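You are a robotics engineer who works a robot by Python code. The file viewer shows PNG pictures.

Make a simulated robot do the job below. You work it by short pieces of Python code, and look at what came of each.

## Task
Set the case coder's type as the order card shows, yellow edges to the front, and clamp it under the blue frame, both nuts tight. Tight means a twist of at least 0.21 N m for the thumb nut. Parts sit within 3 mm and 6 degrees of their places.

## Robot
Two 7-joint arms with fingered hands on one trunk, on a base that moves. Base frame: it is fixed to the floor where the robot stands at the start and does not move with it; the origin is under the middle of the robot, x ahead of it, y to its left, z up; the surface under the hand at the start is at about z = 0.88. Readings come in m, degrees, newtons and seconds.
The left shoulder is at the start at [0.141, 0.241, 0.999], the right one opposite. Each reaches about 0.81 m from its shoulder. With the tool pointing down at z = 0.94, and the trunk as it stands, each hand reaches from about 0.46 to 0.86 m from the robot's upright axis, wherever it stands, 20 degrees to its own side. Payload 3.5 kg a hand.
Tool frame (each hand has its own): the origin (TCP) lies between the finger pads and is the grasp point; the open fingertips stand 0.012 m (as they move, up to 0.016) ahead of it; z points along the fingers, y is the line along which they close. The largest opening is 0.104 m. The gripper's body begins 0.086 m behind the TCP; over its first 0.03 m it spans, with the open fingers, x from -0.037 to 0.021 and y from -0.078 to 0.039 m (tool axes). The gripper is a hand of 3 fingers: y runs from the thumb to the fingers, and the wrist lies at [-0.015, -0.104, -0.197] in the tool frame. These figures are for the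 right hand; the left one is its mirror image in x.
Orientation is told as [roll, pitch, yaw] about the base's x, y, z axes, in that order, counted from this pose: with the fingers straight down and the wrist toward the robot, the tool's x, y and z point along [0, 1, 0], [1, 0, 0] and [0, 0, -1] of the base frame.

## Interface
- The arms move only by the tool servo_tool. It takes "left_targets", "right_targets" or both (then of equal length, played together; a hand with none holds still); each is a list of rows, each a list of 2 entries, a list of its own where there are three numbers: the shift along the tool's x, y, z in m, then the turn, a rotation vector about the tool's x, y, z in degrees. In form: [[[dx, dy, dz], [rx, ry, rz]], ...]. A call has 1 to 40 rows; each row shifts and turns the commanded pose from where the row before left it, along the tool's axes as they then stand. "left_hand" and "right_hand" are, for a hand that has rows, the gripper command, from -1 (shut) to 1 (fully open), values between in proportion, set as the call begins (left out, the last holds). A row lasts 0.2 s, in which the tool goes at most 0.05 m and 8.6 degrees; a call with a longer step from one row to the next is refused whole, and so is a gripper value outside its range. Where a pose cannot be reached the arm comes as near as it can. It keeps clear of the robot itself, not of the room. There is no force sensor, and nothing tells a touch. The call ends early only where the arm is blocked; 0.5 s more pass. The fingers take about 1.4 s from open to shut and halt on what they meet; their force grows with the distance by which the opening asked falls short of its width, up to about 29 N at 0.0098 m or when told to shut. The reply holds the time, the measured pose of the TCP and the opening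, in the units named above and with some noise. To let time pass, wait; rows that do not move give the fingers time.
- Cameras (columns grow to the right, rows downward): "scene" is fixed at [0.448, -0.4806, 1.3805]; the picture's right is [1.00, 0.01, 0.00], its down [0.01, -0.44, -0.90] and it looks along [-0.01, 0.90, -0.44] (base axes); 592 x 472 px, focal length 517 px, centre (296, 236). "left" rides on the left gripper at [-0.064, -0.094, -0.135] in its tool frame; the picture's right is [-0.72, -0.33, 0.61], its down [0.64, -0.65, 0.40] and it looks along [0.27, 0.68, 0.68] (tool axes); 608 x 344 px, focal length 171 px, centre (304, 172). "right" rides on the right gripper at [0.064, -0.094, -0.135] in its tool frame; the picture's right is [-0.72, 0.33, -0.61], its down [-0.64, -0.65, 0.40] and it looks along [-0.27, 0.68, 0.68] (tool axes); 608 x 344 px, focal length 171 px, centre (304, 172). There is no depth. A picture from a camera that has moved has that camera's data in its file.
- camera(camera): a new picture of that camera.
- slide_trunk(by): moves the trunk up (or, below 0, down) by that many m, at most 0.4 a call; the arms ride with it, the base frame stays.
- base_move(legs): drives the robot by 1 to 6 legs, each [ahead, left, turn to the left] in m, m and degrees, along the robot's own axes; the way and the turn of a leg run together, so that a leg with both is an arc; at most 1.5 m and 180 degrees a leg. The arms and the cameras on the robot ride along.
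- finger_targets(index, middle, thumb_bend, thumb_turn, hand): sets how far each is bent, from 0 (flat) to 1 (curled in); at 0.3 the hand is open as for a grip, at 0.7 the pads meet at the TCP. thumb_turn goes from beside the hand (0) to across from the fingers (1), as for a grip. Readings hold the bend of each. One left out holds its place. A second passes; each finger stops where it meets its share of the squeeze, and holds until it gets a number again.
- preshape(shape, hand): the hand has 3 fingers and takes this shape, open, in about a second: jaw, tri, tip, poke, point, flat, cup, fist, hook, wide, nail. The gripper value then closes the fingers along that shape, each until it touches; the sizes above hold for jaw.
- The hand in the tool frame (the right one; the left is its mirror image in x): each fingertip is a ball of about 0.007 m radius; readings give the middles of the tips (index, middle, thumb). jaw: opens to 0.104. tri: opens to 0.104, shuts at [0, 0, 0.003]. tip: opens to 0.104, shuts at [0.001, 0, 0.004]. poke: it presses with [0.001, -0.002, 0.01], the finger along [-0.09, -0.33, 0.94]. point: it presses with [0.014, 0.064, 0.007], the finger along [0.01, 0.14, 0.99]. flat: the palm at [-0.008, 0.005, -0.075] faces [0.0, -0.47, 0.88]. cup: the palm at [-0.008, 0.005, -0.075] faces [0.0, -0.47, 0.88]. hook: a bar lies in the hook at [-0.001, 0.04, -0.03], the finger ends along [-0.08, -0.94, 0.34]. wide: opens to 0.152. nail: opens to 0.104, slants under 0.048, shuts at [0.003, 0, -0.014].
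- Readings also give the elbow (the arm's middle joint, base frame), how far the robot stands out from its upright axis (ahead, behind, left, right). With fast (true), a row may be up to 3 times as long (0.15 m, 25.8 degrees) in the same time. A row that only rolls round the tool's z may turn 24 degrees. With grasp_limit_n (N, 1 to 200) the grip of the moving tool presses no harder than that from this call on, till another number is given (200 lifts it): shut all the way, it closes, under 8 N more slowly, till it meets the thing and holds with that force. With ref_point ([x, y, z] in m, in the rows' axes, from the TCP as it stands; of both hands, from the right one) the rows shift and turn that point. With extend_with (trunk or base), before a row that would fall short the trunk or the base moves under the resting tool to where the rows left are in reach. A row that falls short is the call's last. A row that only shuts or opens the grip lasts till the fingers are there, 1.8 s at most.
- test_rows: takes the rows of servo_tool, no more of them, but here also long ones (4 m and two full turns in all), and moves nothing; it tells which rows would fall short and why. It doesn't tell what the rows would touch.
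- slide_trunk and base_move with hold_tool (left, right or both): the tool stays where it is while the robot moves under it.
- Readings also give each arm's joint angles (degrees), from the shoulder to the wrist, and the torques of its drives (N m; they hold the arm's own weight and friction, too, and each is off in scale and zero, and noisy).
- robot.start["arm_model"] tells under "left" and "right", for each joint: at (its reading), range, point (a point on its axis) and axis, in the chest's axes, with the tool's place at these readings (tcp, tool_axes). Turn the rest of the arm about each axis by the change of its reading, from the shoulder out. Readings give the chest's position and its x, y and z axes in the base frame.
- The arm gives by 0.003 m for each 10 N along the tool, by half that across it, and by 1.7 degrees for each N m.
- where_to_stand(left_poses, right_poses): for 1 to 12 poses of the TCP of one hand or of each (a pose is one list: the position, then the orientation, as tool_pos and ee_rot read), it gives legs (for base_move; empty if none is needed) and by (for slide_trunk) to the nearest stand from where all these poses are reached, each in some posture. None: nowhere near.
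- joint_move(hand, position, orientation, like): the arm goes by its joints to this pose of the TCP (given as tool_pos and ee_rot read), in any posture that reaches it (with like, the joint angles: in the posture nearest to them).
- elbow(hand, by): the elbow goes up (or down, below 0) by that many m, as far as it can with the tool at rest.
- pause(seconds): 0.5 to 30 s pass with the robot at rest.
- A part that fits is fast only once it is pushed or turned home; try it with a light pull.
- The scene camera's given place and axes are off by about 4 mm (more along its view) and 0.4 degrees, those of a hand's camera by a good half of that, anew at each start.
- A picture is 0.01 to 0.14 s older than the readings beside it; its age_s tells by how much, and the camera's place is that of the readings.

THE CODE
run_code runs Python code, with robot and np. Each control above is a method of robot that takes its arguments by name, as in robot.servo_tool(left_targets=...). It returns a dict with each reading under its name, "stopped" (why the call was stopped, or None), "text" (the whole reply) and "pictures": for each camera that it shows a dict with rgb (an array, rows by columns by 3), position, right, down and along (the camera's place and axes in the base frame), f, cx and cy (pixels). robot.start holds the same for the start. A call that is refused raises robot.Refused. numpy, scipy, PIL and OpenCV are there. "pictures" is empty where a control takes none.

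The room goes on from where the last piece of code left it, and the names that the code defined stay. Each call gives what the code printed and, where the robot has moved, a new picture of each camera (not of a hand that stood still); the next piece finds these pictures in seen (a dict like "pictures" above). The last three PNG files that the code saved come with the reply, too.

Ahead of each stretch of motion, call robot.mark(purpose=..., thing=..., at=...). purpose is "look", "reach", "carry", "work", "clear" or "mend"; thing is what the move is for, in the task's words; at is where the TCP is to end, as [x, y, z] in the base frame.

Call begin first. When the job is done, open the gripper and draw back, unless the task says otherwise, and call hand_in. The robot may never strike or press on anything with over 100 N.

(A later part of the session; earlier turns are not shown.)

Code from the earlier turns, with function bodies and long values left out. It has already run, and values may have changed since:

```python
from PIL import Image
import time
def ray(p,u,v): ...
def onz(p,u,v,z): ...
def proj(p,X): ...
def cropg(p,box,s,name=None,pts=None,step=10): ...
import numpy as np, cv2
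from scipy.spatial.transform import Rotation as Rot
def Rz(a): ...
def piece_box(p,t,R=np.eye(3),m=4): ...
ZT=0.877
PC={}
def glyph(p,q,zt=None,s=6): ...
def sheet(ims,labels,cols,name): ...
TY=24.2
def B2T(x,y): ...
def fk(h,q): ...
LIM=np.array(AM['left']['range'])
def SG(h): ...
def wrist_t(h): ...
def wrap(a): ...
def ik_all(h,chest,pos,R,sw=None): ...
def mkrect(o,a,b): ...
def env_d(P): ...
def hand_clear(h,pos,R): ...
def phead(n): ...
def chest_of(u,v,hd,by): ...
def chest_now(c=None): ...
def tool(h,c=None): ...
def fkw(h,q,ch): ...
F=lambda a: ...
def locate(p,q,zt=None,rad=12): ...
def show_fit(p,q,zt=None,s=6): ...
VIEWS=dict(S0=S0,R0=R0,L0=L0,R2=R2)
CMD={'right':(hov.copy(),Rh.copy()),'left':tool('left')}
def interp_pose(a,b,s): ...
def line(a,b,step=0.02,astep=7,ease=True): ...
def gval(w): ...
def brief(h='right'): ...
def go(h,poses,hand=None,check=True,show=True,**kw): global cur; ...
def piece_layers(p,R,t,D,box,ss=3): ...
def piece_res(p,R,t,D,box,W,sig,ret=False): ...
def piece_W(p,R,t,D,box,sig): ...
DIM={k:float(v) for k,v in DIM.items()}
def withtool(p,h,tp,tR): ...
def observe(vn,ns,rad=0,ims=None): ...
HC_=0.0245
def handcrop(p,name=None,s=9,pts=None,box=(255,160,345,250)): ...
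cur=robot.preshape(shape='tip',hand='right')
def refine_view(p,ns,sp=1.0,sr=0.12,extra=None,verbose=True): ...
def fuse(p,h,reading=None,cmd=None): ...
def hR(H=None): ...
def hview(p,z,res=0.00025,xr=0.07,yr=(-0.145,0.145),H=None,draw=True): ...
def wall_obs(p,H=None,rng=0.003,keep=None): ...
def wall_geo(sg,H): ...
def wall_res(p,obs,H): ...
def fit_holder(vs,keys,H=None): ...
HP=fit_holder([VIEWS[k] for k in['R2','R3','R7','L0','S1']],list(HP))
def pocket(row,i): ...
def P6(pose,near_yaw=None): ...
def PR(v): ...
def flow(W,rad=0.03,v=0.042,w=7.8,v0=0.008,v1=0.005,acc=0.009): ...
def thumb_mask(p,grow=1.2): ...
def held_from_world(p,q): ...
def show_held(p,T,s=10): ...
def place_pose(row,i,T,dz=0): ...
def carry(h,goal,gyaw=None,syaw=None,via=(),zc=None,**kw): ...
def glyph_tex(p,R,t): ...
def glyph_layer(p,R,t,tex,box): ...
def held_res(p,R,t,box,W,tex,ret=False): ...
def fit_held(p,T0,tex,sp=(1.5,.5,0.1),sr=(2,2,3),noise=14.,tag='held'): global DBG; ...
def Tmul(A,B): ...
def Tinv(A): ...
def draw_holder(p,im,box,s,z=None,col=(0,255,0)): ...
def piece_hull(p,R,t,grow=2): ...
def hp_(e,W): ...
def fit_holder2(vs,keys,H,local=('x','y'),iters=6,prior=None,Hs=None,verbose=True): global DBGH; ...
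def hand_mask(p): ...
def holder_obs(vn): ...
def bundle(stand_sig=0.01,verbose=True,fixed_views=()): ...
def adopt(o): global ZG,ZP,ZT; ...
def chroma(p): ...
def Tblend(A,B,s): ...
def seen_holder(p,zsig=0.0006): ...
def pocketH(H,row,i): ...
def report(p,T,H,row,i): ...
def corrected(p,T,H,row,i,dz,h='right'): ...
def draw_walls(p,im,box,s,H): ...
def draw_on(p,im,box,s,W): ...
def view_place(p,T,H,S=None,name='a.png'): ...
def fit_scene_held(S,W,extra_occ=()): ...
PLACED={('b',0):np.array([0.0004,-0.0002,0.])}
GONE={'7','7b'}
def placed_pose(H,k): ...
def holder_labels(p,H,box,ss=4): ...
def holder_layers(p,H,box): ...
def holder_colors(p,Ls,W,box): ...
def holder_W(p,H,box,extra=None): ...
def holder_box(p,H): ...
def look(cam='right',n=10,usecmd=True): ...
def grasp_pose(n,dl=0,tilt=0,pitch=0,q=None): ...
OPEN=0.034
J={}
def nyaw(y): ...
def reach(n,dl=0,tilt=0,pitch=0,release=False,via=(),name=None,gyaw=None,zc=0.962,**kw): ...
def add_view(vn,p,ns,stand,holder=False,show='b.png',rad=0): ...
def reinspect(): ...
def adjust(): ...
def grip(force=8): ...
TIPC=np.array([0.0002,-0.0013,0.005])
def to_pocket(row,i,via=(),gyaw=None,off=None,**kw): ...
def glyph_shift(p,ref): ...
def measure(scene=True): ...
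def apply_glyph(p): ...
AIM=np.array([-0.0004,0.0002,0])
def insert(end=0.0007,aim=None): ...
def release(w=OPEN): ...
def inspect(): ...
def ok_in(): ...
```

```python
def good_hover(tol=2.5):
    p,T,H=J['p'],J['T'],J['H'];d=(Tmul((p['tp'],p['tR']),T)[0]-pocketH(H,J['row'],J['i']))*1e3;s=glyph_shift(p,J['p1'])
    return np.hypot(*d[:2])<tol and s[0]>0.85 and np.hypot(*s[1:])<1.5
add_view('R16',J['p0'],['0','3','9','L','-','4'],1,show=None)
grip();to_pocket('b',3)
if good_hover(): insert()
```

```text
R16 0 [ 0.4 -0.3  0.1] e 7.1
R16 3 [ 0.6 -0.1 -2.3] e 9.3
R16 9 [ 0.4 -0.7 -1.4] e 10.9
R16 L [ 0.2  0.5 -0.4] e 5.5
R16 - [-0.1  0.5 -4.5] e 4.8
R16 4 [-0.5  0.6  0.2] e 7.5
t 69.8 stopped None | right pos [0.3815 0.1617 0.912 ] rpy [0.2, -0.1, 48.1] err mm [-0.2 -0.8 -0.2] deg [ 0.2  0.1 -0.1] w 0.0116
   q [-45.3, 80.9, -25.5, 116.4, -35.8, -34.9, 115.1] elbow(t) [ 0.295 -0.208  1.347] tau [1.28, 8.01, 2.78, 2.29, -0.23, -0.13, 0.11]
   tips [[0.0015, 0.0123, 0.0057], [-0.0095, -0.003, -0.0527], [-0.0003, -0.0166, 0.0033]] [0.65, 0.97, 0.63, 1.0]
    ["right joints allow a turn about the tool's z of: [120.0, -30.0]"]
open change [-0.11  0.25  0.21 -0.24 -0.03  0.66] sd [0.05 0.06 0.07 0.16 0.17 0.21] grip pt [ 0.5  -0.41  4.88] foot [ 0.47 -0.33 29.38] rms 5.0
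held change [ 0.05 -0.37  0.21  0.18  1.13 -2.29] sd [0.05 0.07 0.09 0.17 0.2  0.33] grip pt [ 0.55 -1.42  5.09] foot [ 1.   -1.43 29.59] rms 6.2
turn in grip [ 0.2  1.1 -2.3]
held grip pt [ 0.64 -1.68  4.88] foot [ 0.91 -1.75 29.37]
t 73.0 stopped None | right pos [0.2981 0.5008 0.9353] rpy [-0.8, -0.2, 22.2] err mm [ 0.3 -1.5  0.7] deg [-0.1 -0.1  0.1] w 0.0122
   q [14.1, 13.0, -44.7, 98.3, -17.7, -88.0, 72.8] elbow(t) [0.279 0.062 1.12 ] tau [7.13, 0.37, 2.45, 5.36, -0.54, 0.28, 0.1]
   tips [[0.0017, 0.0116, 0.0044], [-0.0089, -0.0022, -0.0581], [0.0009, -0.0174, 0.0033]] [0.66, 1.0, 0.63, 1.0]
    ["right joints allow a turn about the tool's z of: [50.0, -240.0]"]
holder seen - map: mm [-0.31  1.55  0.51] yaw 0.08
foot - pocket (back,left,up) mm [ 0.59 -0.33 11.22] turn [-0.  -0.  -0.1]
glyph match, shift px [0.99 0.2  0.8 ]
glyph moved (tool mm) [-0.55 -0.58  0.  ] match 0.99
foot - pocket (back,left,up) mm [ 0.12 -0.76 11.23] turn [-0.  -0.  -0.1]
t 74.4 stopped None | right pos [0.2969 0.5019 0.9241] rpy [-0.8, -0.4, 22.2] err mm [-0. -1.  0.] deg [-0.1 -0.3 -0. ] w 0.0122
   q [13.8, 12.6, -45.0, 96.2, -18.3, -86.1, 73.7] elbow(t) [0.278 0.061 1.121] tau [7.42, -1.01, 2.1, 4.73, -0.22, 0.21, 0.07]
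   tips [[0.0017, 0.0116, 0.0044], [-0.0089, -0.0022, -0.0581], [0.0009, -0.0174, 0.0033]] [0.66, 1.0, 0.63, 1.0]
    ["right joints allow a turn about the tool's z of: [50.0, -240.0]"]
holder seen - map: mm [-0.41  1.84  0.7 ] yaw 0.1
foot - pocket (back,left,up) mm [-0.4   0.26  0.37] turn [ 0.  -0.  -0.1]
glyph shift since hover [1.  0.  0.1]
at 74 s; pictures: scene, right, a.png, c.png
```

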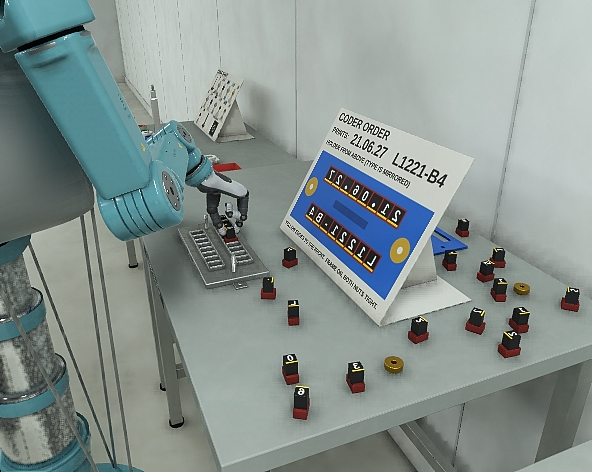

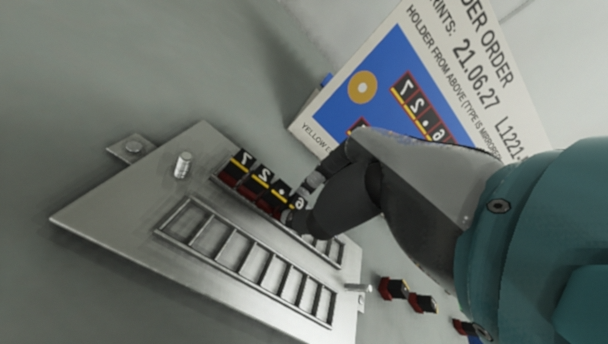

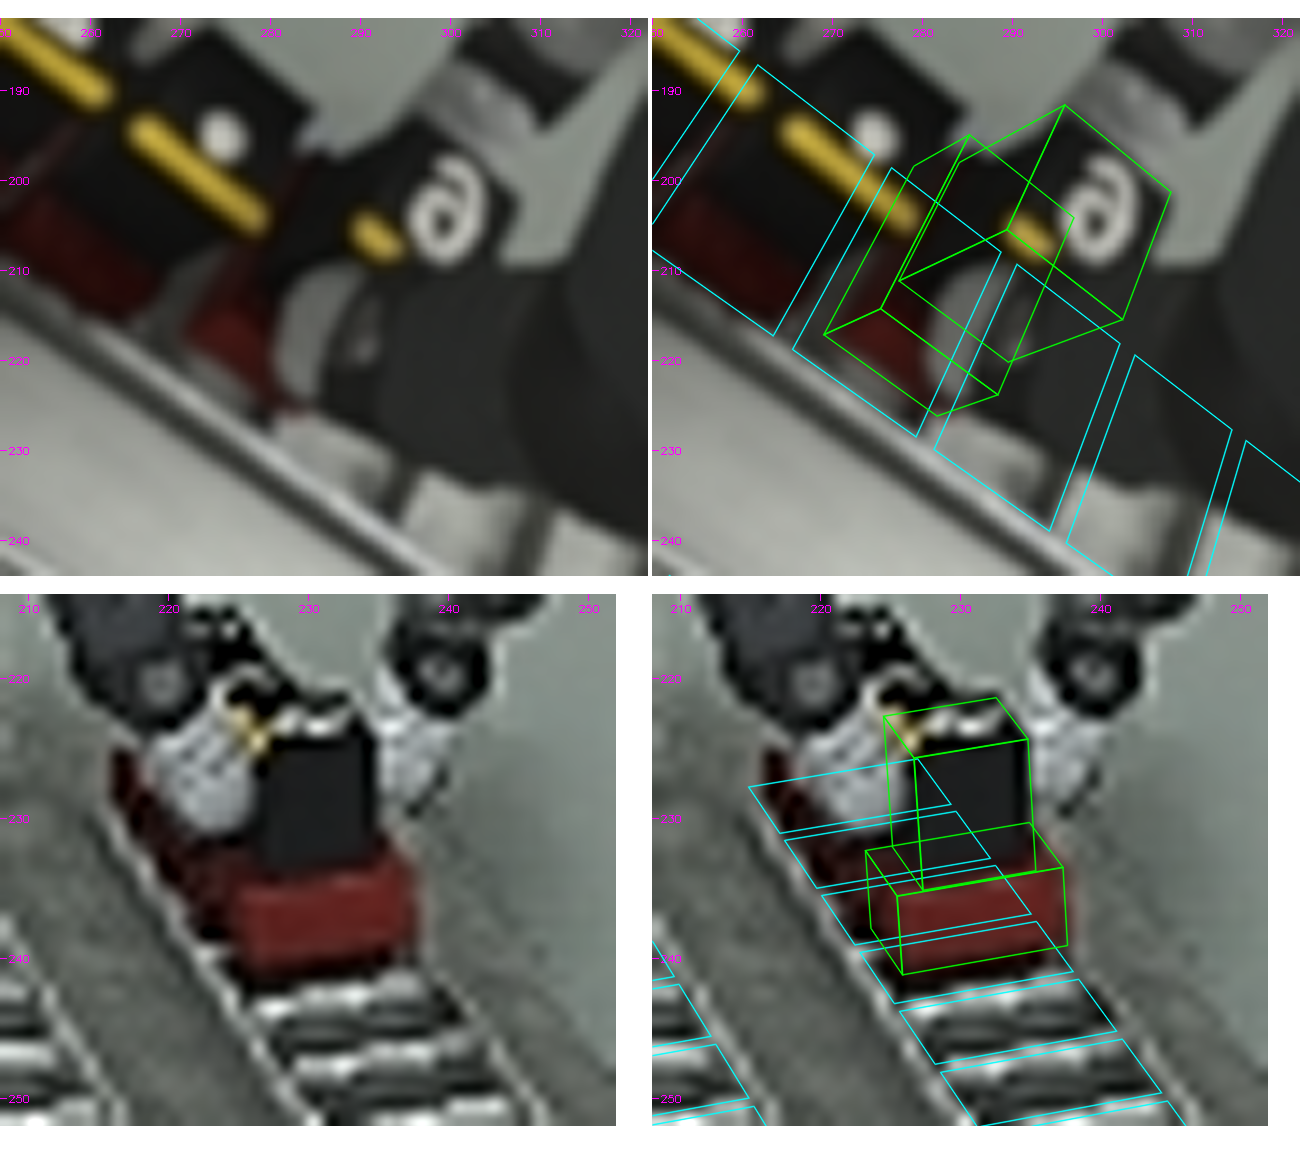

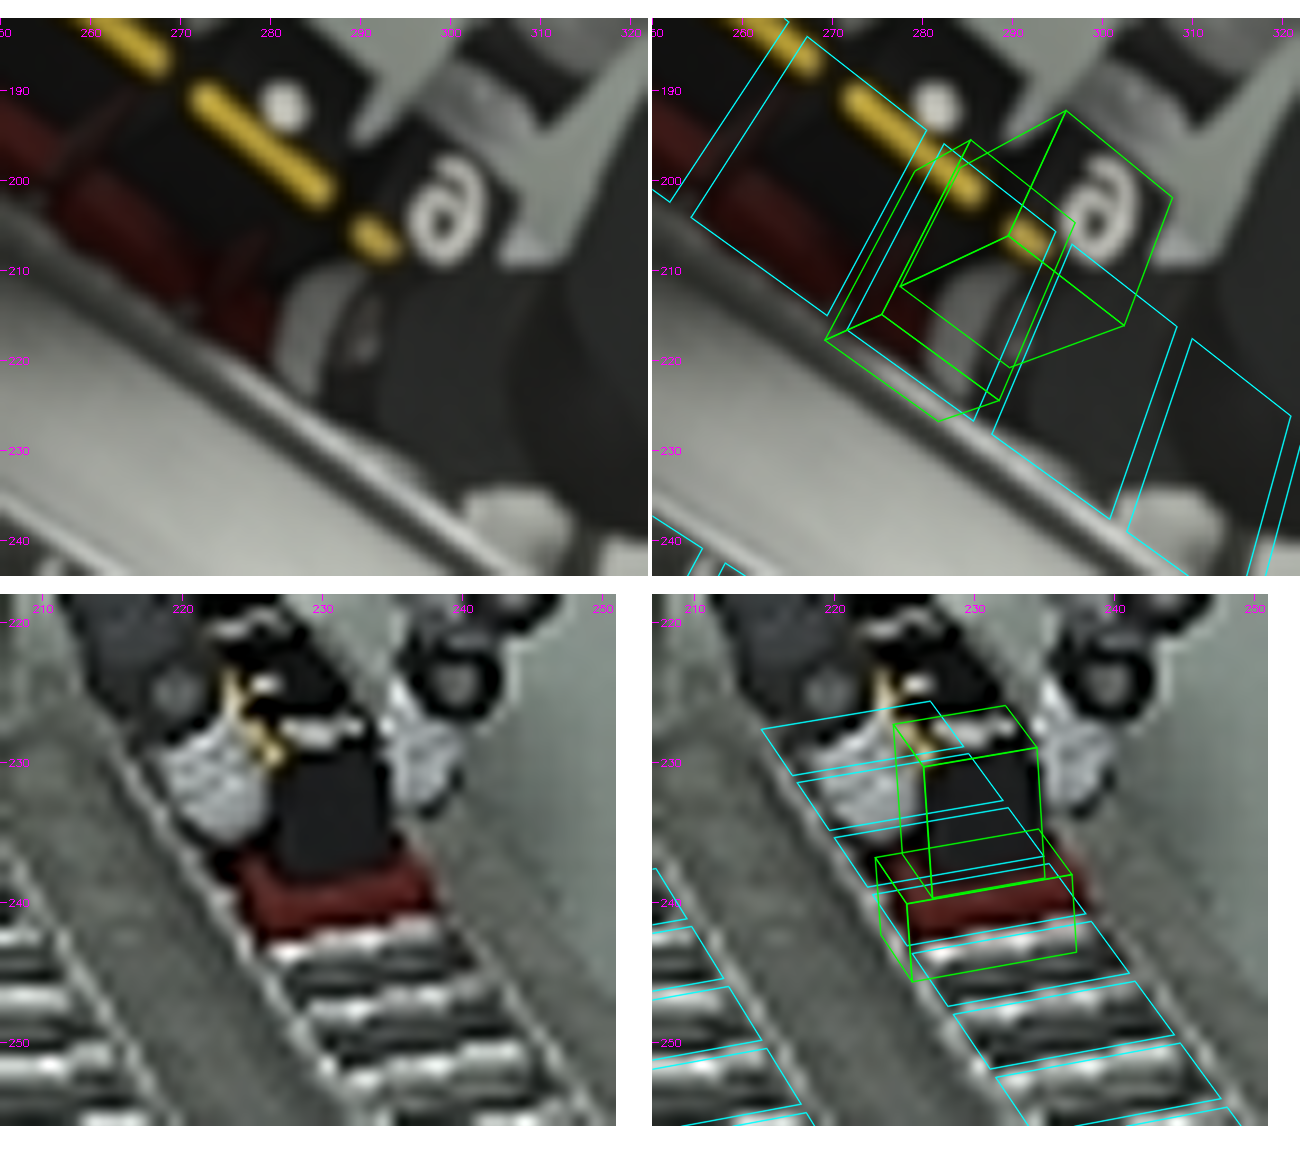

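```python
PICS=[]
def view_place(p,T,H,S=None,name=None):
    bx=(250,182,322,244);W=Tmul((p['tp'],p['tR']),T);PICS.append(draw_on(p,draw_walls(p,cropg(p,bx,5),bx,5,H),bx,5,W))
def inspect():
    p=look();n=J['n'];m=thumb_mask(p)
    q,e=locate({**p,'mask':m},PC[n],rad=0);q[2]+=1.5;T0=held_from_world(p,q);J.update(p0=p,q=q,T0=T0,tex=glyph_tex(p,Rz(q[2]),np.r_[q[:2],ZT]))
    off=(T0[0]+T0[1]@[0,0,HC_]-TIPC)*1e3;dy=wrap(q[2]-TY+J['dl']-P6((p['tp'],p['tR']))[3]);J['off']=off;J['dy']=dy
    print('piece',n,'seen - map',((q-PC[n])*[1e3,1e3,1]).round(1),'| off grip point',off.round(1),'yaw',round(dy,1),'e',round(e,1))
    PICS.extend([show_fit(p,q,s=5),glyph(p,q,s=8)[:,::-1]])
def grip(force=8):
    go('right',[CMD['right']],hand=-1,grasp_limit_n=force,check=False,show=False);print('width',cur['right_width'],cur['right_fingertips'])
    p0=J['p0'];p1=look();p1=withtool(p1,'right',p0['tp'],p0['tR']);J['p1']=p1;T0=J['T0'];c=np.array([0,0,HC_])
    Ta=fit_held(p0,T0,J['tex'],sp=(1.5,1.5,.1),tag='open')
    g=T0[0]+T0[1]@c;Tb=fit_held(p1,(Ta[0]+[0,TIPC[1]-g[1],0],Ta[1]),J['tex'],sp=(1.5,1.5,.1));J['dbg']=DBG
    J['Tfit']=Tb;T=Tmul(Tb,Tmul(Tinv(Ta),T0));rv=Rot.from_matrix(T[1]@T0[1].T).as_rotvec();J['turn']=np.degrees(rv);print('turn in grip',np.degrees(rv).round(1))
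    R=Rot.from_rotvec(rv*0.6).as_matrix()@T0[1];gp_=T[0]+T[1]@c;J['T']=(gp_-R@c,R);print('held grip pt',(gp_*1e3).round(2),'foot',(J['T'][0]*1e3).round(2));GONE.add(J['n'])
    PICS.append(show_held(p1,J['T'],5))
def release(w=OPEN):
    robot.mark(purpose='clear',thing=J['name'],at=F(CMD['right'][0]))
    go('right',[CMD['right']],hand=gval(w),check=False,show=False)
    p=look(n=12);H=J['H'];p=withtool(p,'right',J['p']['tp'],J['p']['tR']);k=(J['row'],J['i']);T=J['T']
    s=glyph_shift(p,J['p']);top=Tmul((p['tp'],p['tR']),T);top=top[0]+top[1]@[0,0,DIM['H']]
    X=onz(p,*(proj(p,top)+s[1:]),H['zp']+DIM['H']);d=(X-pocketH(H,*k))@Rz(H['yaw']);print('released: glyph shift',s,'top off pocket middle mm',(d[:2]*1e3).round(2))
    PLACED[k]=np.array([np.clip(d[0],-.001,.001),np.clip(d[1],-.0005,.0005),0]);J['prel']=p
    PICS.append(cropg(p,(245,170,335,248),4))
def flush(cols=4,name='a.png'):
    if PICS: sheet(PICS,[str(i) for i in range(len(PICS))],min(cols,len(PICS)),name);PICS.clear()
def brief(h='right'):
    p,R=tool(h);c=CMD[h]
    print('t',cur['clock'],'stop',cur['stopped'],h,(p@Rz(TY)).round(3),'err mm',((p-c[0])*1e3).round(1),'deg',np.degrees(Rot.from_matrix(R@c[1].T).as_rotvec()).round(1),'w',cur[h+'_width'],'q',np.round(cur[h+'_joint angles']).astype(int).tolist(),'elbow',(np.array(cur[h+'_elbow'])@Rz(TY)).round(3))
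    ex=[l for l in cur['text'].split('\n') if not any(l.startswith(k) for k in ['clock','left_','right_','trunk travel','robot x','stands out','chest ','right joints allow','left joints allow'])]
    if ex: print('   ',ex)
def centred(): return abs(J['off'][0])<2.6 and abs(J['off'][1])<2.2 and abs(J['dy'])<4
HOFF=np.array([0.0,0.0017,0.0007]);AIM=np.array([-0.0001,0.0001,0])
release();reach('L')
if centred():
    grip();to_pocket('f',7)
flush()
```

```text
released: glyph shift [ 0.99  0.2  -0.7 ] top off pocket middle mm [0.65 0.16]
t 79.9 stop None right [0.49  0.036 0.911] err mm [-0.2 -1.2 -1.5] deg [-0.1  0.2  0. ] w 0.0342 q [5, 78, -55, 95, 129, -15, -79] elbow [ 0.334 -0.184  1.323]
piece L seen - map [0.6 1.3 0.7] | off grip point [-0.9  1.4 -0.6] yaw 0.7 e 3.0
width 0.016 [[-0.0001, 0.014, 0.0037], [-0.0085, -0.0023, -0.0485], [-0.0002, -0.0149, 0.0029]]
open change [-0.18  0.31  0.17 -0.98 -0.66  0.35] sd [0.06 0.09 0.09 0.29 0.26 0.33] grip pt [-0.9   0.37  4.58] foot [-1.21  0.8  29.07] rms 3.9
held change [0.09 2.05 0.09 0.38 0.14 0.66] sd [0.07 0.09 0.09 0.29 0.3  0.47] grip pt [-0.81  1.07  4.66] foot [-1.07  1.33 29.16] rms 4.6
turn in grip [0.4 0.1 0.7]
held grip pt [-0.62  0.76  4.5 ] foot [-0.62  0.67 29.  ]
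t 85.7 stop None right [0.416 0.251 0.933] err mm [-1.5 -0.5 -0.7] deg [-0.1 -0.2  0.3] w 0.0139 q [-12, 13, -29, 118, -28, -81, 60] elbow [ 0.169 -0.004  1.112]
holder seen - map: mm [-1.65  1.34  1.71] yaw -0.07
foot - pocket (back,left,up) mm [1.35 0.28 9.62] turn [-0.  -0.   0.2]
glyph match, shift px [ 0.98 -0.8   0.6 ]
at 86 s; pictures: scene, right, a.png
```

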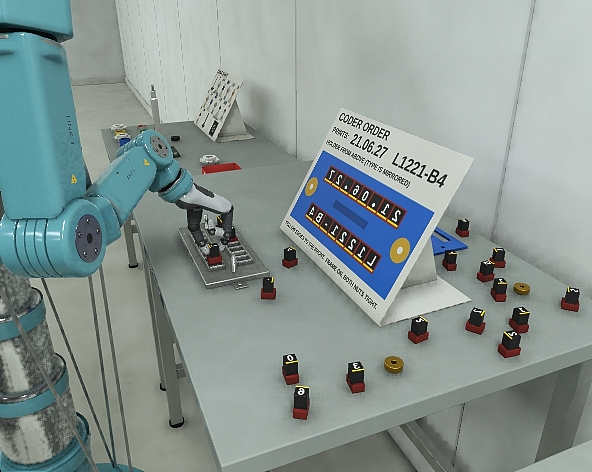

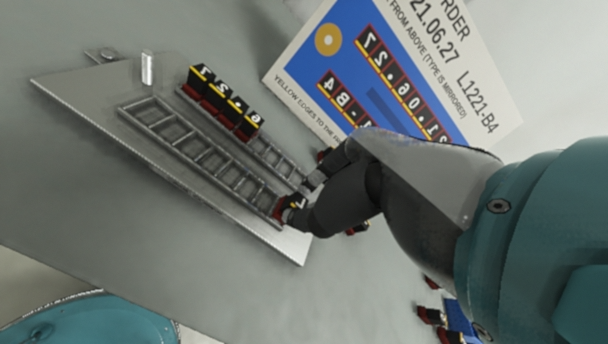

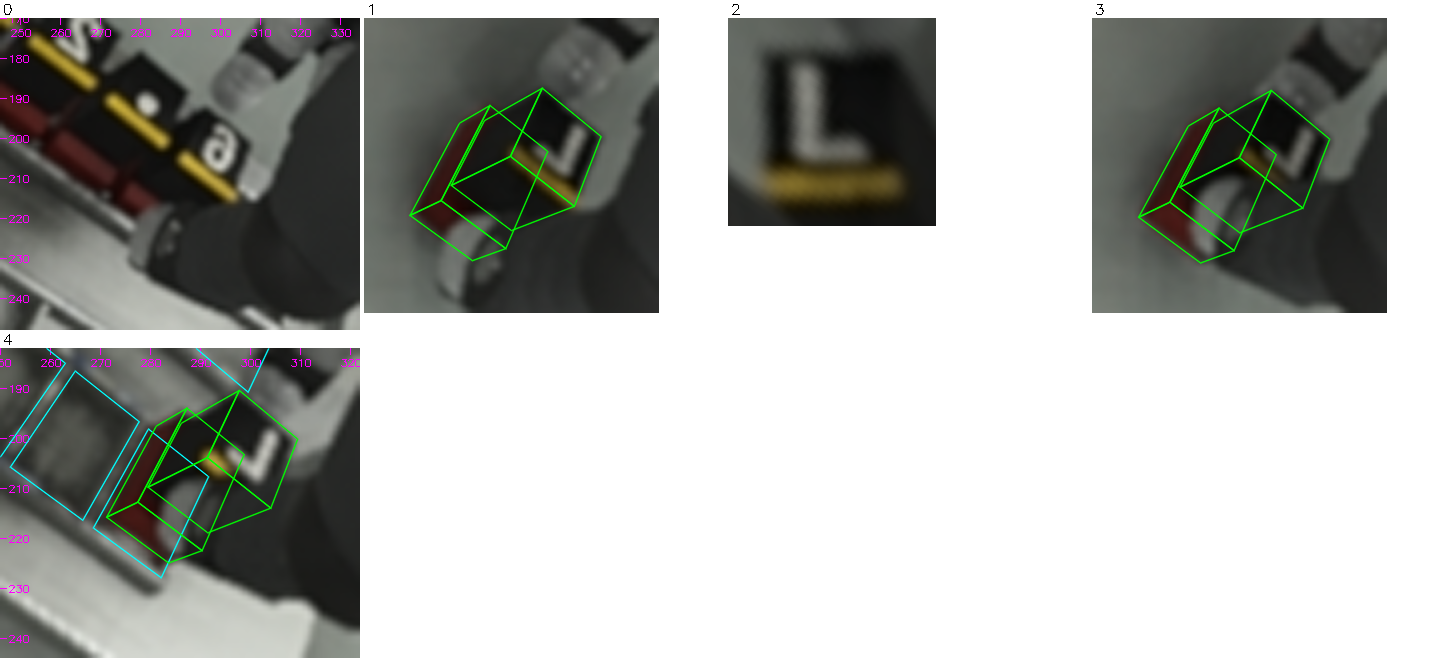

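```python
def scene_check():
    """held piece against the holder, as the scene camera sees it, less what the hand camera predicts"""
    S=look('scene',2);p,T,H=J['p'],J['T'],J['H'];W=Tmul((p['tp'],p['tR']),T)
    Wm=Tmul(Tmul((pocketH(HP,J['row'],J['i']),Rz(HP['yaw'])),Tinv((pocketH(H,J['row'],J['i']),Rz(H['yaw'])))),W)
    sh=fit_scene_held(S,Wm);print('scene camera: piece is off the prediction by right/down mm',sh.round(2))
    u,v=proj(S,Wm[0]+[0,0,.012]).astype(int);bx=(u-22,v-19,u+22,v+19);PICS.append(draw_on(S,draw_walls(S,cropg(S,bx,10),bx,10,HP),bx,10,Wm))
scene_check()
p=J['p'];bx=(200,140,320,250);PICS.append(draw_walls(p,cropg(p,bx,6),bx,6,J['H']));flush()
```

```text
scene camera: piece is off the prediction by right/down mm [-2.89  1.91]
at 86 s; pictures: a.png
```

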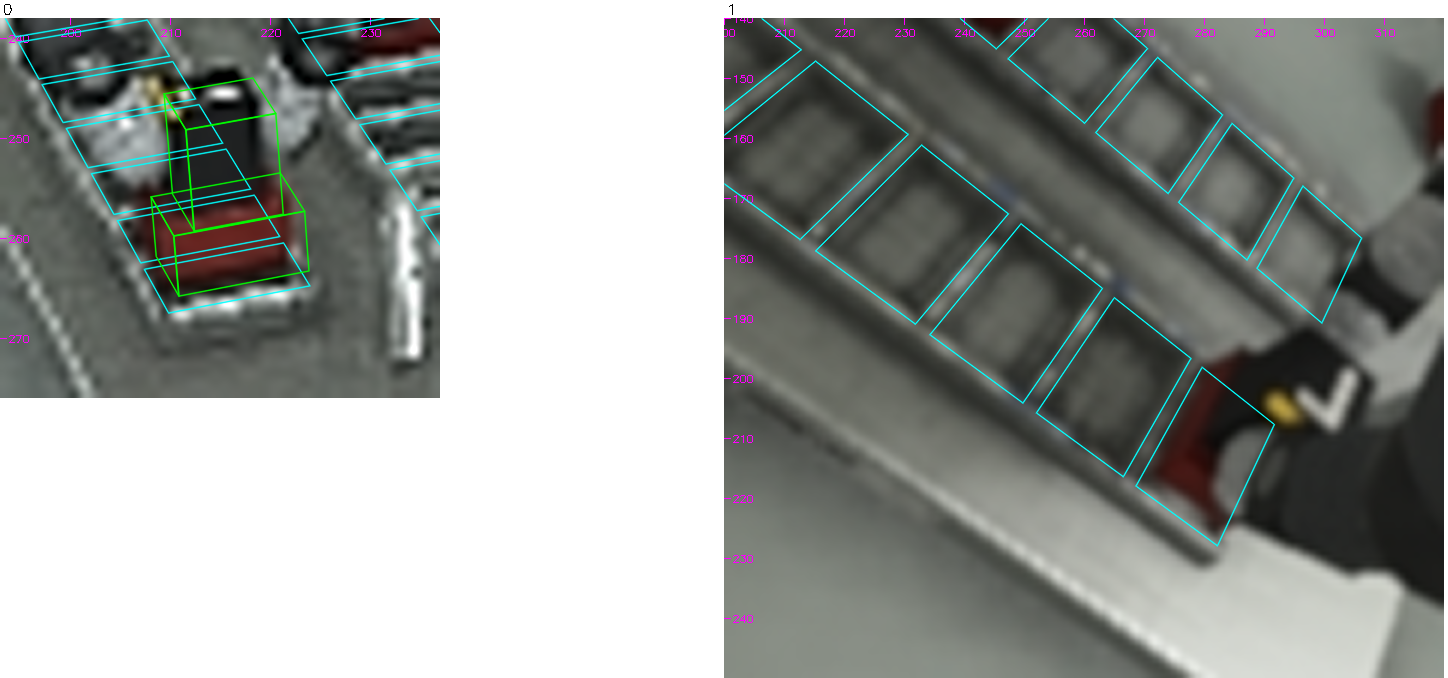

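```python
def fit_scene_held(S,W,ret=False):
    """shift (mm right, down) of the held piece in the scene picture, from its red base and dark stem"""
    b=piece_box(S,W[0],W[1],5);I=S['rgb'][b[1]:b[3],b[0]:b[2]].astype(float);red=np.clip((I[...,0]-I[...,1]-6)/38,0,1);dark=np.clip((75-I.mean(-1))/40,0,1)
    m=np.ones(S['rgb'].shape[:2]);c=S['position']
    for k in PLACED:
        t,R=placed_pose(HP,k);front=np.linalg.norm(t-c)<np.linalg.norm(W[0]-c);h_=piece_hull(S,R,t,0)
        m=m*(1-h_*(1 if front else 1-cv2.erode(piece_hull(S,W[1],W[0],0),np.ones((2,2),np.uint8))))
    m=m[b[1]:b[3],b[0]:b[2]];L0_=piece_layers(S,W[1],W[0],DIM,b);near=cv2.dilate((L0_[...,:3].sum(-1)>.1).astype(np.uint8),np.ones((5,5),np.uint8))
    stem=cv2.dilate((L0_[...,1]>.5).astype(np.uint8),np.ones((1,7),np.uint8))*(1-cv2.dilate((L0_[...,3]+L0_[...,2]>.05).astype(np.uint8),np.ones((3,5),np.uint8)))
    def cost(a,d):
        L=piece_layers(S,W[1],W[0]+(a*S['right']+d*S['down'])*1e-3,DIM,b)
        return (m*near*(L[...,0]-red)**2).sum()+0.5*(m*stem*(L[...,0]+L[...,1]-np.maximum(dark,red))**2).sum()
    x=min((cost(a,d),a,d) for a in np.arange(-5,5.1,1) for d in np.arange(-5,5.1,1))[1:]
    x=min((cost(x[0]+a,x[1]+d),x[0]+a,x[1]+d) for a in np.arange(-.8,.81,.2) for d in np.arange(-.8,.81,.2))
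    return np.array(x[1:]),x[0]/max(1,(m*near).sum()),(m*L0_[...,0]).sum()/L0_[...,0].sum()
def seen_holder(p,dz=0.0004):
    H0={**HP,'zp':HP['zp']+dz};H,Hs=fit_holder2([p],[],H0,local=('x','y','zp','yaw'),iters=6,prior={'zp':0.00012,'yaw':0.1},verbose=False);H={**HP,**Hs[0]}
    print('holder seen - map: mm',((np.array([H['x']-HP['x'],H['y']-HP['y'],H['zp']-HP['zp']])@Rz(HP['yaw']))*1e3).round(2),'yaw',round(H['yaw']-HP['yaw'],2));return H
def scene_check():
    S=look('scene',2);p,T,H=J['p'],J['T'],J['H'];W=Tmul((p['tp'],p['tR']),T)
    Wm=Tmul(Tmul((pocketH(HP,J['row'],J['i']),Rz(HP['yaw'])),Tinv((pocketH(H,J['row'],J['i']),Rz(H['yaw'])))),W)
    sh,c,vis=fit_scene_held(S,Wm);print('scene camera: piece off the prediction, right/down mm',sh.round(2),'cost',round(c,3),'visible',round(vis,2));J['sh']=sh,c,vis
    Wm=(Wm[0]+(sh[0]*S['right']+sh[1]*S['down'])*1e-3,Wm[1])
    u,v=proj(S,Wm[0]+[0,0,.012]).astype(int);bx=(u-18,v-16,u+18,v+16);PICS.append(draw_on(S,cropg(S,bx,10),bx,10,Wm))
def apply_glyph(p):
    s=glyph_shift(p,J['p1']);T=J.setdefault('Tg',J['T']);top=T[0]+T[1]@[0,0,DIM['H']];W=p['tp']+p['tR']@top;uv=proj(p,W);d=p['tR'].T@ray(p,uv[0]+s[1],uv[1]+s[2]);o_=p['tR'].T@(p['position']-p['tp'])
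    up=T[1][:,2];X=o_+d*((top-o_)@up)/(d@up);dx=X-top;print('glyph moved (tool mm)',(dx*1e3).round(2),'match',s[0])
    if s[0]>0.85: J['T']=(T[0]+dx*0.8,T[1])
def measure(scene=True):
    p=look(n=12);apply_glyph(p);T=J['T'];p['occ']=[Tmul((p['tp'],p['tR']),T)[::-1]];H=seen_holder(p);J.update(p=p,H=H);report(p,T,H,J['row'],J['i'])
    view_place(p,T,H)
    if scene: scene_check()
measure();flush()
```

```text
glyph moved (tool mm) [ 0.54 -1.18 -0.  ] match 0.98
holder seen - map: mm [-1.02  1.64  0.82] yaw -0.23
foot - pocket (back,left,up) mm [-0.01  0.33 10.51] turn [-0.  -0.   0.3]
scene camera: piece off the prediction, right/down mm [-1.4 -1.8] cost 0.023 visible 1.0
at 86 s; pictures: a.png
```

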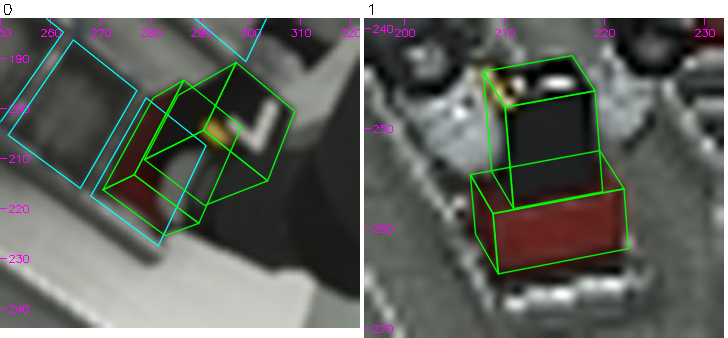

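```python
def insert(end=0.0007,aim=None):
    p,H,T=J['p'],J['H'],J['T'];J['ph']=p;a=Rz(H['yaw'])@(AIM if aim is None else np.array(aim))
    g1=corrected(p,T,H,J['row'],J['i'],0.0095);g2=corrected(p,T,H,J['row'],J['i'],end);g1=(g1[0]+a,g1[1]);g2=(g2[0]+a,g2[1])
    go('right',[g1,interp_pose(g1,g2,.12),interp_pose(g1,g2,.35),interp_pose(g1,g2,.7),g2])
    p=look(n=12);p['occ']=[Tmul((p['tp'],p['tR']),T)[::-1]];H=seen_holder(p);J.update(p=p,H=H);report(p,T,H,J['row'],J['i'])
    J['gs']=glyph_shift(p,J['ph']);print('glyph shift since hover',J['gs']);view_place(p,T,H)
insert(0.0,aim=[0.0008,-0.0003,0])
if ok_in(): release()
S=look('scene',2);PICS.append(cropg(S,(195,205,255,275),6));flush()
```

```text
t 87.1 stop None right [0.419 0.248 0.923] err mm [ 0.8 -1.3 -0.9] deg [-0.2 -0.2  0.1] w 0.0139 q [-12, 13, -29, 115, -28, -79, 62] elbow [ 0.168 -0.001  1.112]
holder seen - map: mm [-0.95  1.68  0.49] yaw -0.35
foot - pocket (back,left,up) mm [ 1.13 -0.48  0.26] turn [-0.  -0.   0.1]
glyph shift since hover [1. 0. 0.]
released: glyph shift [0.99 0.1  0.1 ] top off pocket middle mm [ 1.3  -0.75]
at 88 s; pictures: scene, right, a.png
```

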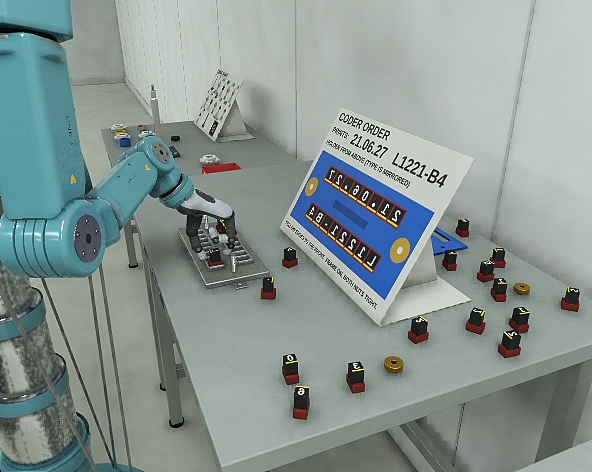

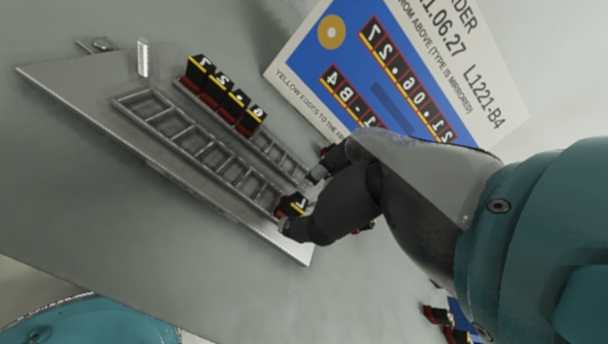

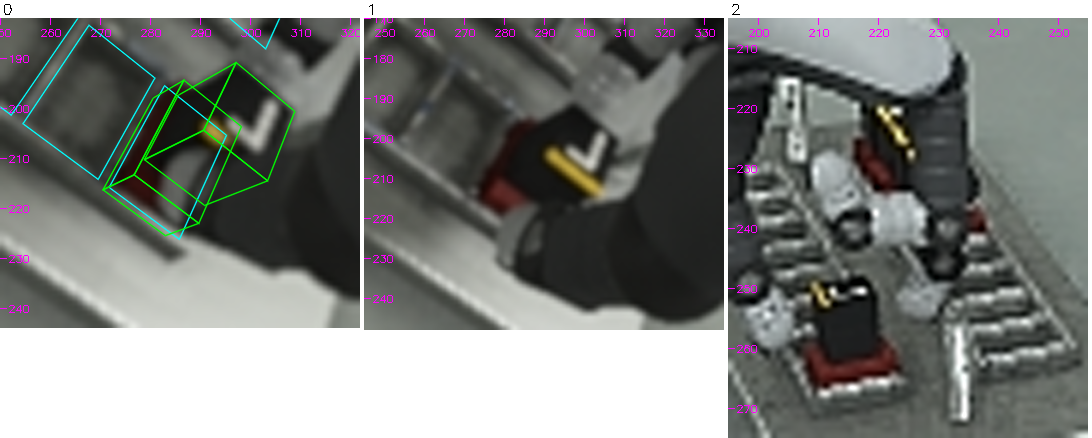

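```python
o=bundle(verbose=False);adopt(o);print(o[0],o[1],o[6],{k:(v@Rz(TY)).round(3) for k,v in o[4].items()})
def vplane(p,a,b):
    n=np.cross(ray(p,*a),ray(p,*b));n[2]=0;n/=np.linalg.norm(n);return n[:2],n[:2]@p['position'][:2]
def vline(obs):
    A=[];b=[]
    for p,uv in obs:
        d=ray(p,*uv);n=np.array([-d[1],d[0]]);n/=np.linalg.norm(n);A.append(n);b.append(n@p['position'][:2])
    return B2T(*np.linalg.lstsq(np.array(A),np.array(b),rcond=None)[0])
print('wall seam',vline([(VIEWS['S1'],(495,220)),(VIEWS['R1'],(150.3,120))]),vline([(VIEWS['S1'],(497.5,205)),(VIEWS['L0'],(150,58))]))
def jac(h,q,ch):
    p,R,P,A=fk(h,q);c,Rc=ch
    return c+Rc@p,Rc@R,np.r_[Rc@np.cross(A,p-P).T,Rc@A.T]
def sim_path(h,q0,poses,ch,Wt=None,sub=4,kn=0.0,start=None):
    q=np.array(q0,float);out=[];Wi=np.diag(1/np.array(Wt if Wt is not None else np.ones(7),float));prev=start or jac(h,q,ch)[:2]
    for g in poses:
        for s in np.arange(1,sub+1)/sub:
            tp,tR=interp_pose(prev,g,s)
            for it in range(2):
                p,R,Jm=jac(h,q,ch);e=np.r_[tp-p,Rot.from_matrix(tR@R.T).as_rotvec()];Jp=Wi@Jm.T@np.linalg.inv(Jm@Wi@Jm.T+1e-6*np.eye(6));dq=np.degrees(Jp@e)
                if kn and it==0:
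                    x=(q-LIM.mean(1))/((LIM[:,1]-LIM[:,0])/2);dq+=(np.eye(7)-Jp@Jm)@(-kn*x)
                q=q+dq
        prev=g;out.append(q.copy())
    return np.array(out)
chA=chest_now()
def pathAB(a6,b6,zc):
    a1=np.array(a6,float);b1=np.array(b6,float);a1[2]=max(a1[2],zc);b1[2]=max(b1[2],zc);return flow([a6,a1,b1,b6])
DATA=[([17.2,-0.8,-40.6,83.1,-24.3,-82.1,68.5],[-8.9,75.8,-35.7,73.0,141.8,-46.0,-115.2],.962),([-9.0,75.9,-35.8,73.2,141.8,-45.8,-115.2],[15.9,4.2,-42.5,90.3,-21.9,-85.0,68.7],.976),
([15.9,4.0,-42.5,88.0,-22.1,-82.9,69.5],[20.1,61.7,-42.0,46.0,117.8,-76.7,-127.2],.962),([16.9,10.4,-47.6,92.3,-17.8,-86.1,75.7],[-45.4,80.8,-25.5,116.4,-36.0,-34.8,115.2],.962),
([13.8,12.6,-45.0,96.2,-18.3,-86.1,73.7],[5,78,-55,95,129,-15,-79],.962),([5,78,-55,95,129,-15,-79],[-12,13,-29,118,-28,-81,60],.976),([-11.9,33.1,5.7,96.7,55.6,-54.5,-38.2],[17.4,-1.2,-39.2,85.1,-23.3,-85.2,68.6],.976)]
for qa,qb,zc in DATA:
    A_,B_=P6(fkw('right',qa,chA)[:2]),P6(fkw('right',qb,chA)[:2]);pp=pathAB(A_,B_,zc)
    print(np.round(qb),*[sim_path('right',qa,pp,chA,kn=k)[-1].round() for k in(0,3)])
```

```text
{'scene': array([-2.0638,  3.9091,  2.8303,  0.6854, -0.0277,  0.2192]), 'right': array([ 1.0475,  2.3972,  1.7862,  0.0941, -0.0358,  0.0216]), 'left': array([-0.5962, -2.0742, -1.2064,  0.0665,  0.033 ,  0.0807])} 0.8827162456139591 [275.2472 479.7893  23.2447 900.4335   0.1044] {'cBL': array([0.607, 0.386, 0.886]), 'cBR': array([ 0.611, -0.038,  0.885]), 'cTR': array([ 0.758, -0.035,  1.147]), 'hBL': array([0.51 , 0.457, 0.894]), 'hBR': array([0.505, 0.19 , 0.895]), 'hFL': array([0.389, 0.46 , 0.893]), 'hFR': array([0.385, 0.192, 0.893])}
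wall seam [1.029  0.1628] [1.0011 0.1365]
[  -9.   76.  -36.   73.  142.  -46. -115.] [  -5.   77.  -41.   73.  145.  -45. -117.] [  -7.   76.  -38.   73.  143.  -46. -116.]
[ 16.   4. -42.  90. -22. -85.  69.] [ 11.  -2. -35.  90. -28. -82.  61.] [ 14.   2. -39.  90. -25. -84.  66.]
[  20.   62.  -42.   46.  118.  -77. -127.] [  20.   61.  -41.   46.  117.  -77. -127.] [  14.   57.  -24.   46.  104.  -82. -125.]
[-45.  81. -26. 116. -36. -35. 115.] [-44.  81. -27. 116. -36. -35. 116.] [-58.  56.   4. 116.  -5. -25.  64.]
[  5  78 -55  95 129 -15 -79] [  6.  78. -56.  95. 130. -15. -80.] [ -4.  76. -44.  95. 121. -17. -73.]
[-12  13 -29 118 -28 -81  60] [  6.  32. -54. 118. -15. -91.  85.] [ -3.  25. -42. 118. -21. -87.  74.]
[ 17.  -1. -39.  85. -23. -85.  69.] [  8. -19. -17.  85. -42. -74.  50.] [ 14.  -6. -32.  85. -29. -82.  63.]
at 88 s; pictures: none, as the robot has not moved
```

```python
RECTS=[mkrect([0.609,-0.037,0.884],[0.609,0.386,0.884],[0.758,-0.037,1.148]),None,mkrect([0.783,0.04,0.884],[0.783,0.31,0.884],[0.727,0.04,1.09])]
def hand_pts(h,open_=0.034):
    s=-SG(h);w=wrist_t(h);ax=np.array([0,0.6018,0.7986]);o=open_/2+.007
    L=[(w,0.047),(w+0.05*ax,0.038),(w+0.085*ax,0.036),(w+0.125*ax,0.032),(w+0.16*ax,0.028),(np.array([0.064*s,-0.094,-0.135])+0.010*np.array([0.27*s,-.68,-.68]),0.024),(np.array([0.03*s,-0.085,-0.145]),0.02),
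       ([-0.005*s,0.03,-0.06],0.022),([0,o+0.018,-0.035],0.014),([0,o,0],0.009),([0,-0.035,-0.08],0.022),([0,-o-0.015,-0.04],0.014),([0,-o,0],0.009)]
    return np.array([l[0] for l in L],float),np.array([l[1] for l in L])
def arm_clear(E,S,W):
    t=np.linspace(0,1,13)[None,:,None];up=S+(E[:,None]-S)*t;fo=E[:,None]+(W-E[:,None])*t
    rf=np.interp(t.ravel(),[0,.25,1],[0.06,0.044,0.042])
    return np.minimum(np.minimum((env_d(up)-0.058).min(1),(env_d(fo)-rf).min(1)),E[:,2]-0.06-0.92)
def best_post(h,chest,pos,R,mgmin=6,sw=None):
    r=ik_all(h,chest,pos,R,sw)
    if r is None: return -1,None,None
    Q,E,S,W,mg=r;ok=(mg>mgmin)&(Q[:,3]>22)
    if not ok.any(): return -1,None,None
    c=arm_clear(E[ok],S,W);i=np.argmax(np.minimum(c,0.08)+0.0003*mg[ok])
    return c[i],Q[ok][i],E[ok][i]
OPT={}
for n in ['B','1c','.b']:
    L=[]
    for dl in(0,90,180,-90):
        for t in(-30,-20,-10,0,10,20,30,40):
            for pi in(-15,0,15):
                g=grasp_pose(n,dl,t,pi);c=min(hand_clear('right',g[0]+[0,0,z],g[1]) for z in(0,.04))
                if c>0.022: L.append((c,dl,t,pi,g))
    OPT[n]=L;print(n,B2T(*PC[n][:2]).round(3),round(phead(n)),len(L))
print('pitch +15 wrist offset',PR([0,0,0,-TY,0,15])[1]@wrist_t('right'))
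t0=time.time();res=[];SW2=np.radians(np.arange(0,360,10.))
for by in [0.2,0.3,0.4]:
  for u,v in [(0.14,0.1),(0.19,0.14),(0.21,0.16),(0.21,0.22),(0.07,0),(0.035,-0.12)]:
    for hd in [30,45,60,75,90]:
        ch=chest_of(u,v,hd,by);o_={}
        for n,L in OPT.items():
            best=(-1,)
            for c,dl,t,pi,g in L:
                pen=abs(t)*1e-4+abs(pi)*4e-4
                if min(c,.06)-pen<best[0]: continue
                cc=min(c,.06,best_post('right',ch,*g,sw=SW2)[0])
                if cc-pen>best[0]: best=(cc-pen,cc,dl,t,pi)
            o_[n]=best
        res.append((min(x[0] for x in o_.values())+0.2*sum(x[0] for x in o_.values()),by,u,v,hd,o_))
print(time.time()-t0);res.sort(key=lambda r:-r[0])
for r in res[:16]: print(r[1:5],' '.join('%s:%d/%s/%s/%s'%(n,1000*x[1],*x[2:]) for n,x in r[5].items()))
```

```text
B [0.875 0.015] -175 33
1c [0.934 0.048] -25 20
.b [0.843 0.079] 74 14
pitch +15 wrist offset [-0.0496 -0.015   0.2174]
3.625335454940796
(0.2, 0.21, 0.16, 30) B:54/-90/-10/0 1c:52/90/-10/-15 .b:48/0/30/-15
(0.2, 0.19, 0.14, 30) B:60/-90/-10/-15 1c:51/90/-10/-15 .b:48/0/30/-15
(0.2, 0.19, 0.14, 45) B:60/-90/-10/-15 1c:50/90/-10/-15 .b:48/0/30/-15
(0.2, 0.21, 0.16, 45) B:60/-90/-10/-15 1c:49/90/-10/-15 .b:48/0/30/-15
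(0.2, 0.21, 0.16, 60) B:60/-90/-10/-15 1c:43/90/0/-15 .b:43/0/20/15
(0.3, 0.21, 0.16, 60) B:60/-90/-20/-15 1c:35/90/0/0 .b:43/0/20/15
(0.3, 0.19, 0.14, 75) B:57/-90/-30/-15 1c:35/90/0/0 .b:43/0/20/15
(0.2, 0.21, 0.22, 60) B:55/-90/-30/-15 1c:34/90/0/0 .b:43/0/20/15
(0.3, 0.21, 0.16, 75) B:52/-90/-30/-15 1c:37/90/-10/0 .b:43/0/20/15
(0.2, 0.21, 0.16, 75) B:48/-90/-30/-15 1c:35/90/0/0 .b:43/0/20/15
(0.4, 0.21, 0.16, 75) B:42/-90/0/15 1c:35/90/0/0 .b:43/0/20/15
(0.2, 0.19, 0.14, 60) B:60/-90/-10/-15 1c:43/90/0/-15 .b:38/0/20/15
(0.3, 0.21, 0.22, 75) B:42/-90/0/15 1c:33/90/0/0 .b:43/0/20/15
(0.3, 0.21, 0.22, 60) B:50/-90/-30/-15 1c:31/90/0/0 .b:43/0/20/15
(0.2, 0.19, 0.14, 75) B:55/-90/-30/-15 1c:37/90/-10/15 .b:40/0/20/15
(0.3, 0.19, 0.14, 60) B:60/-90/-20/-15 1c:37/90/-10/15 .b:36/180/-10/15
at 88 s; pictures: none, as the robot has not moved
```

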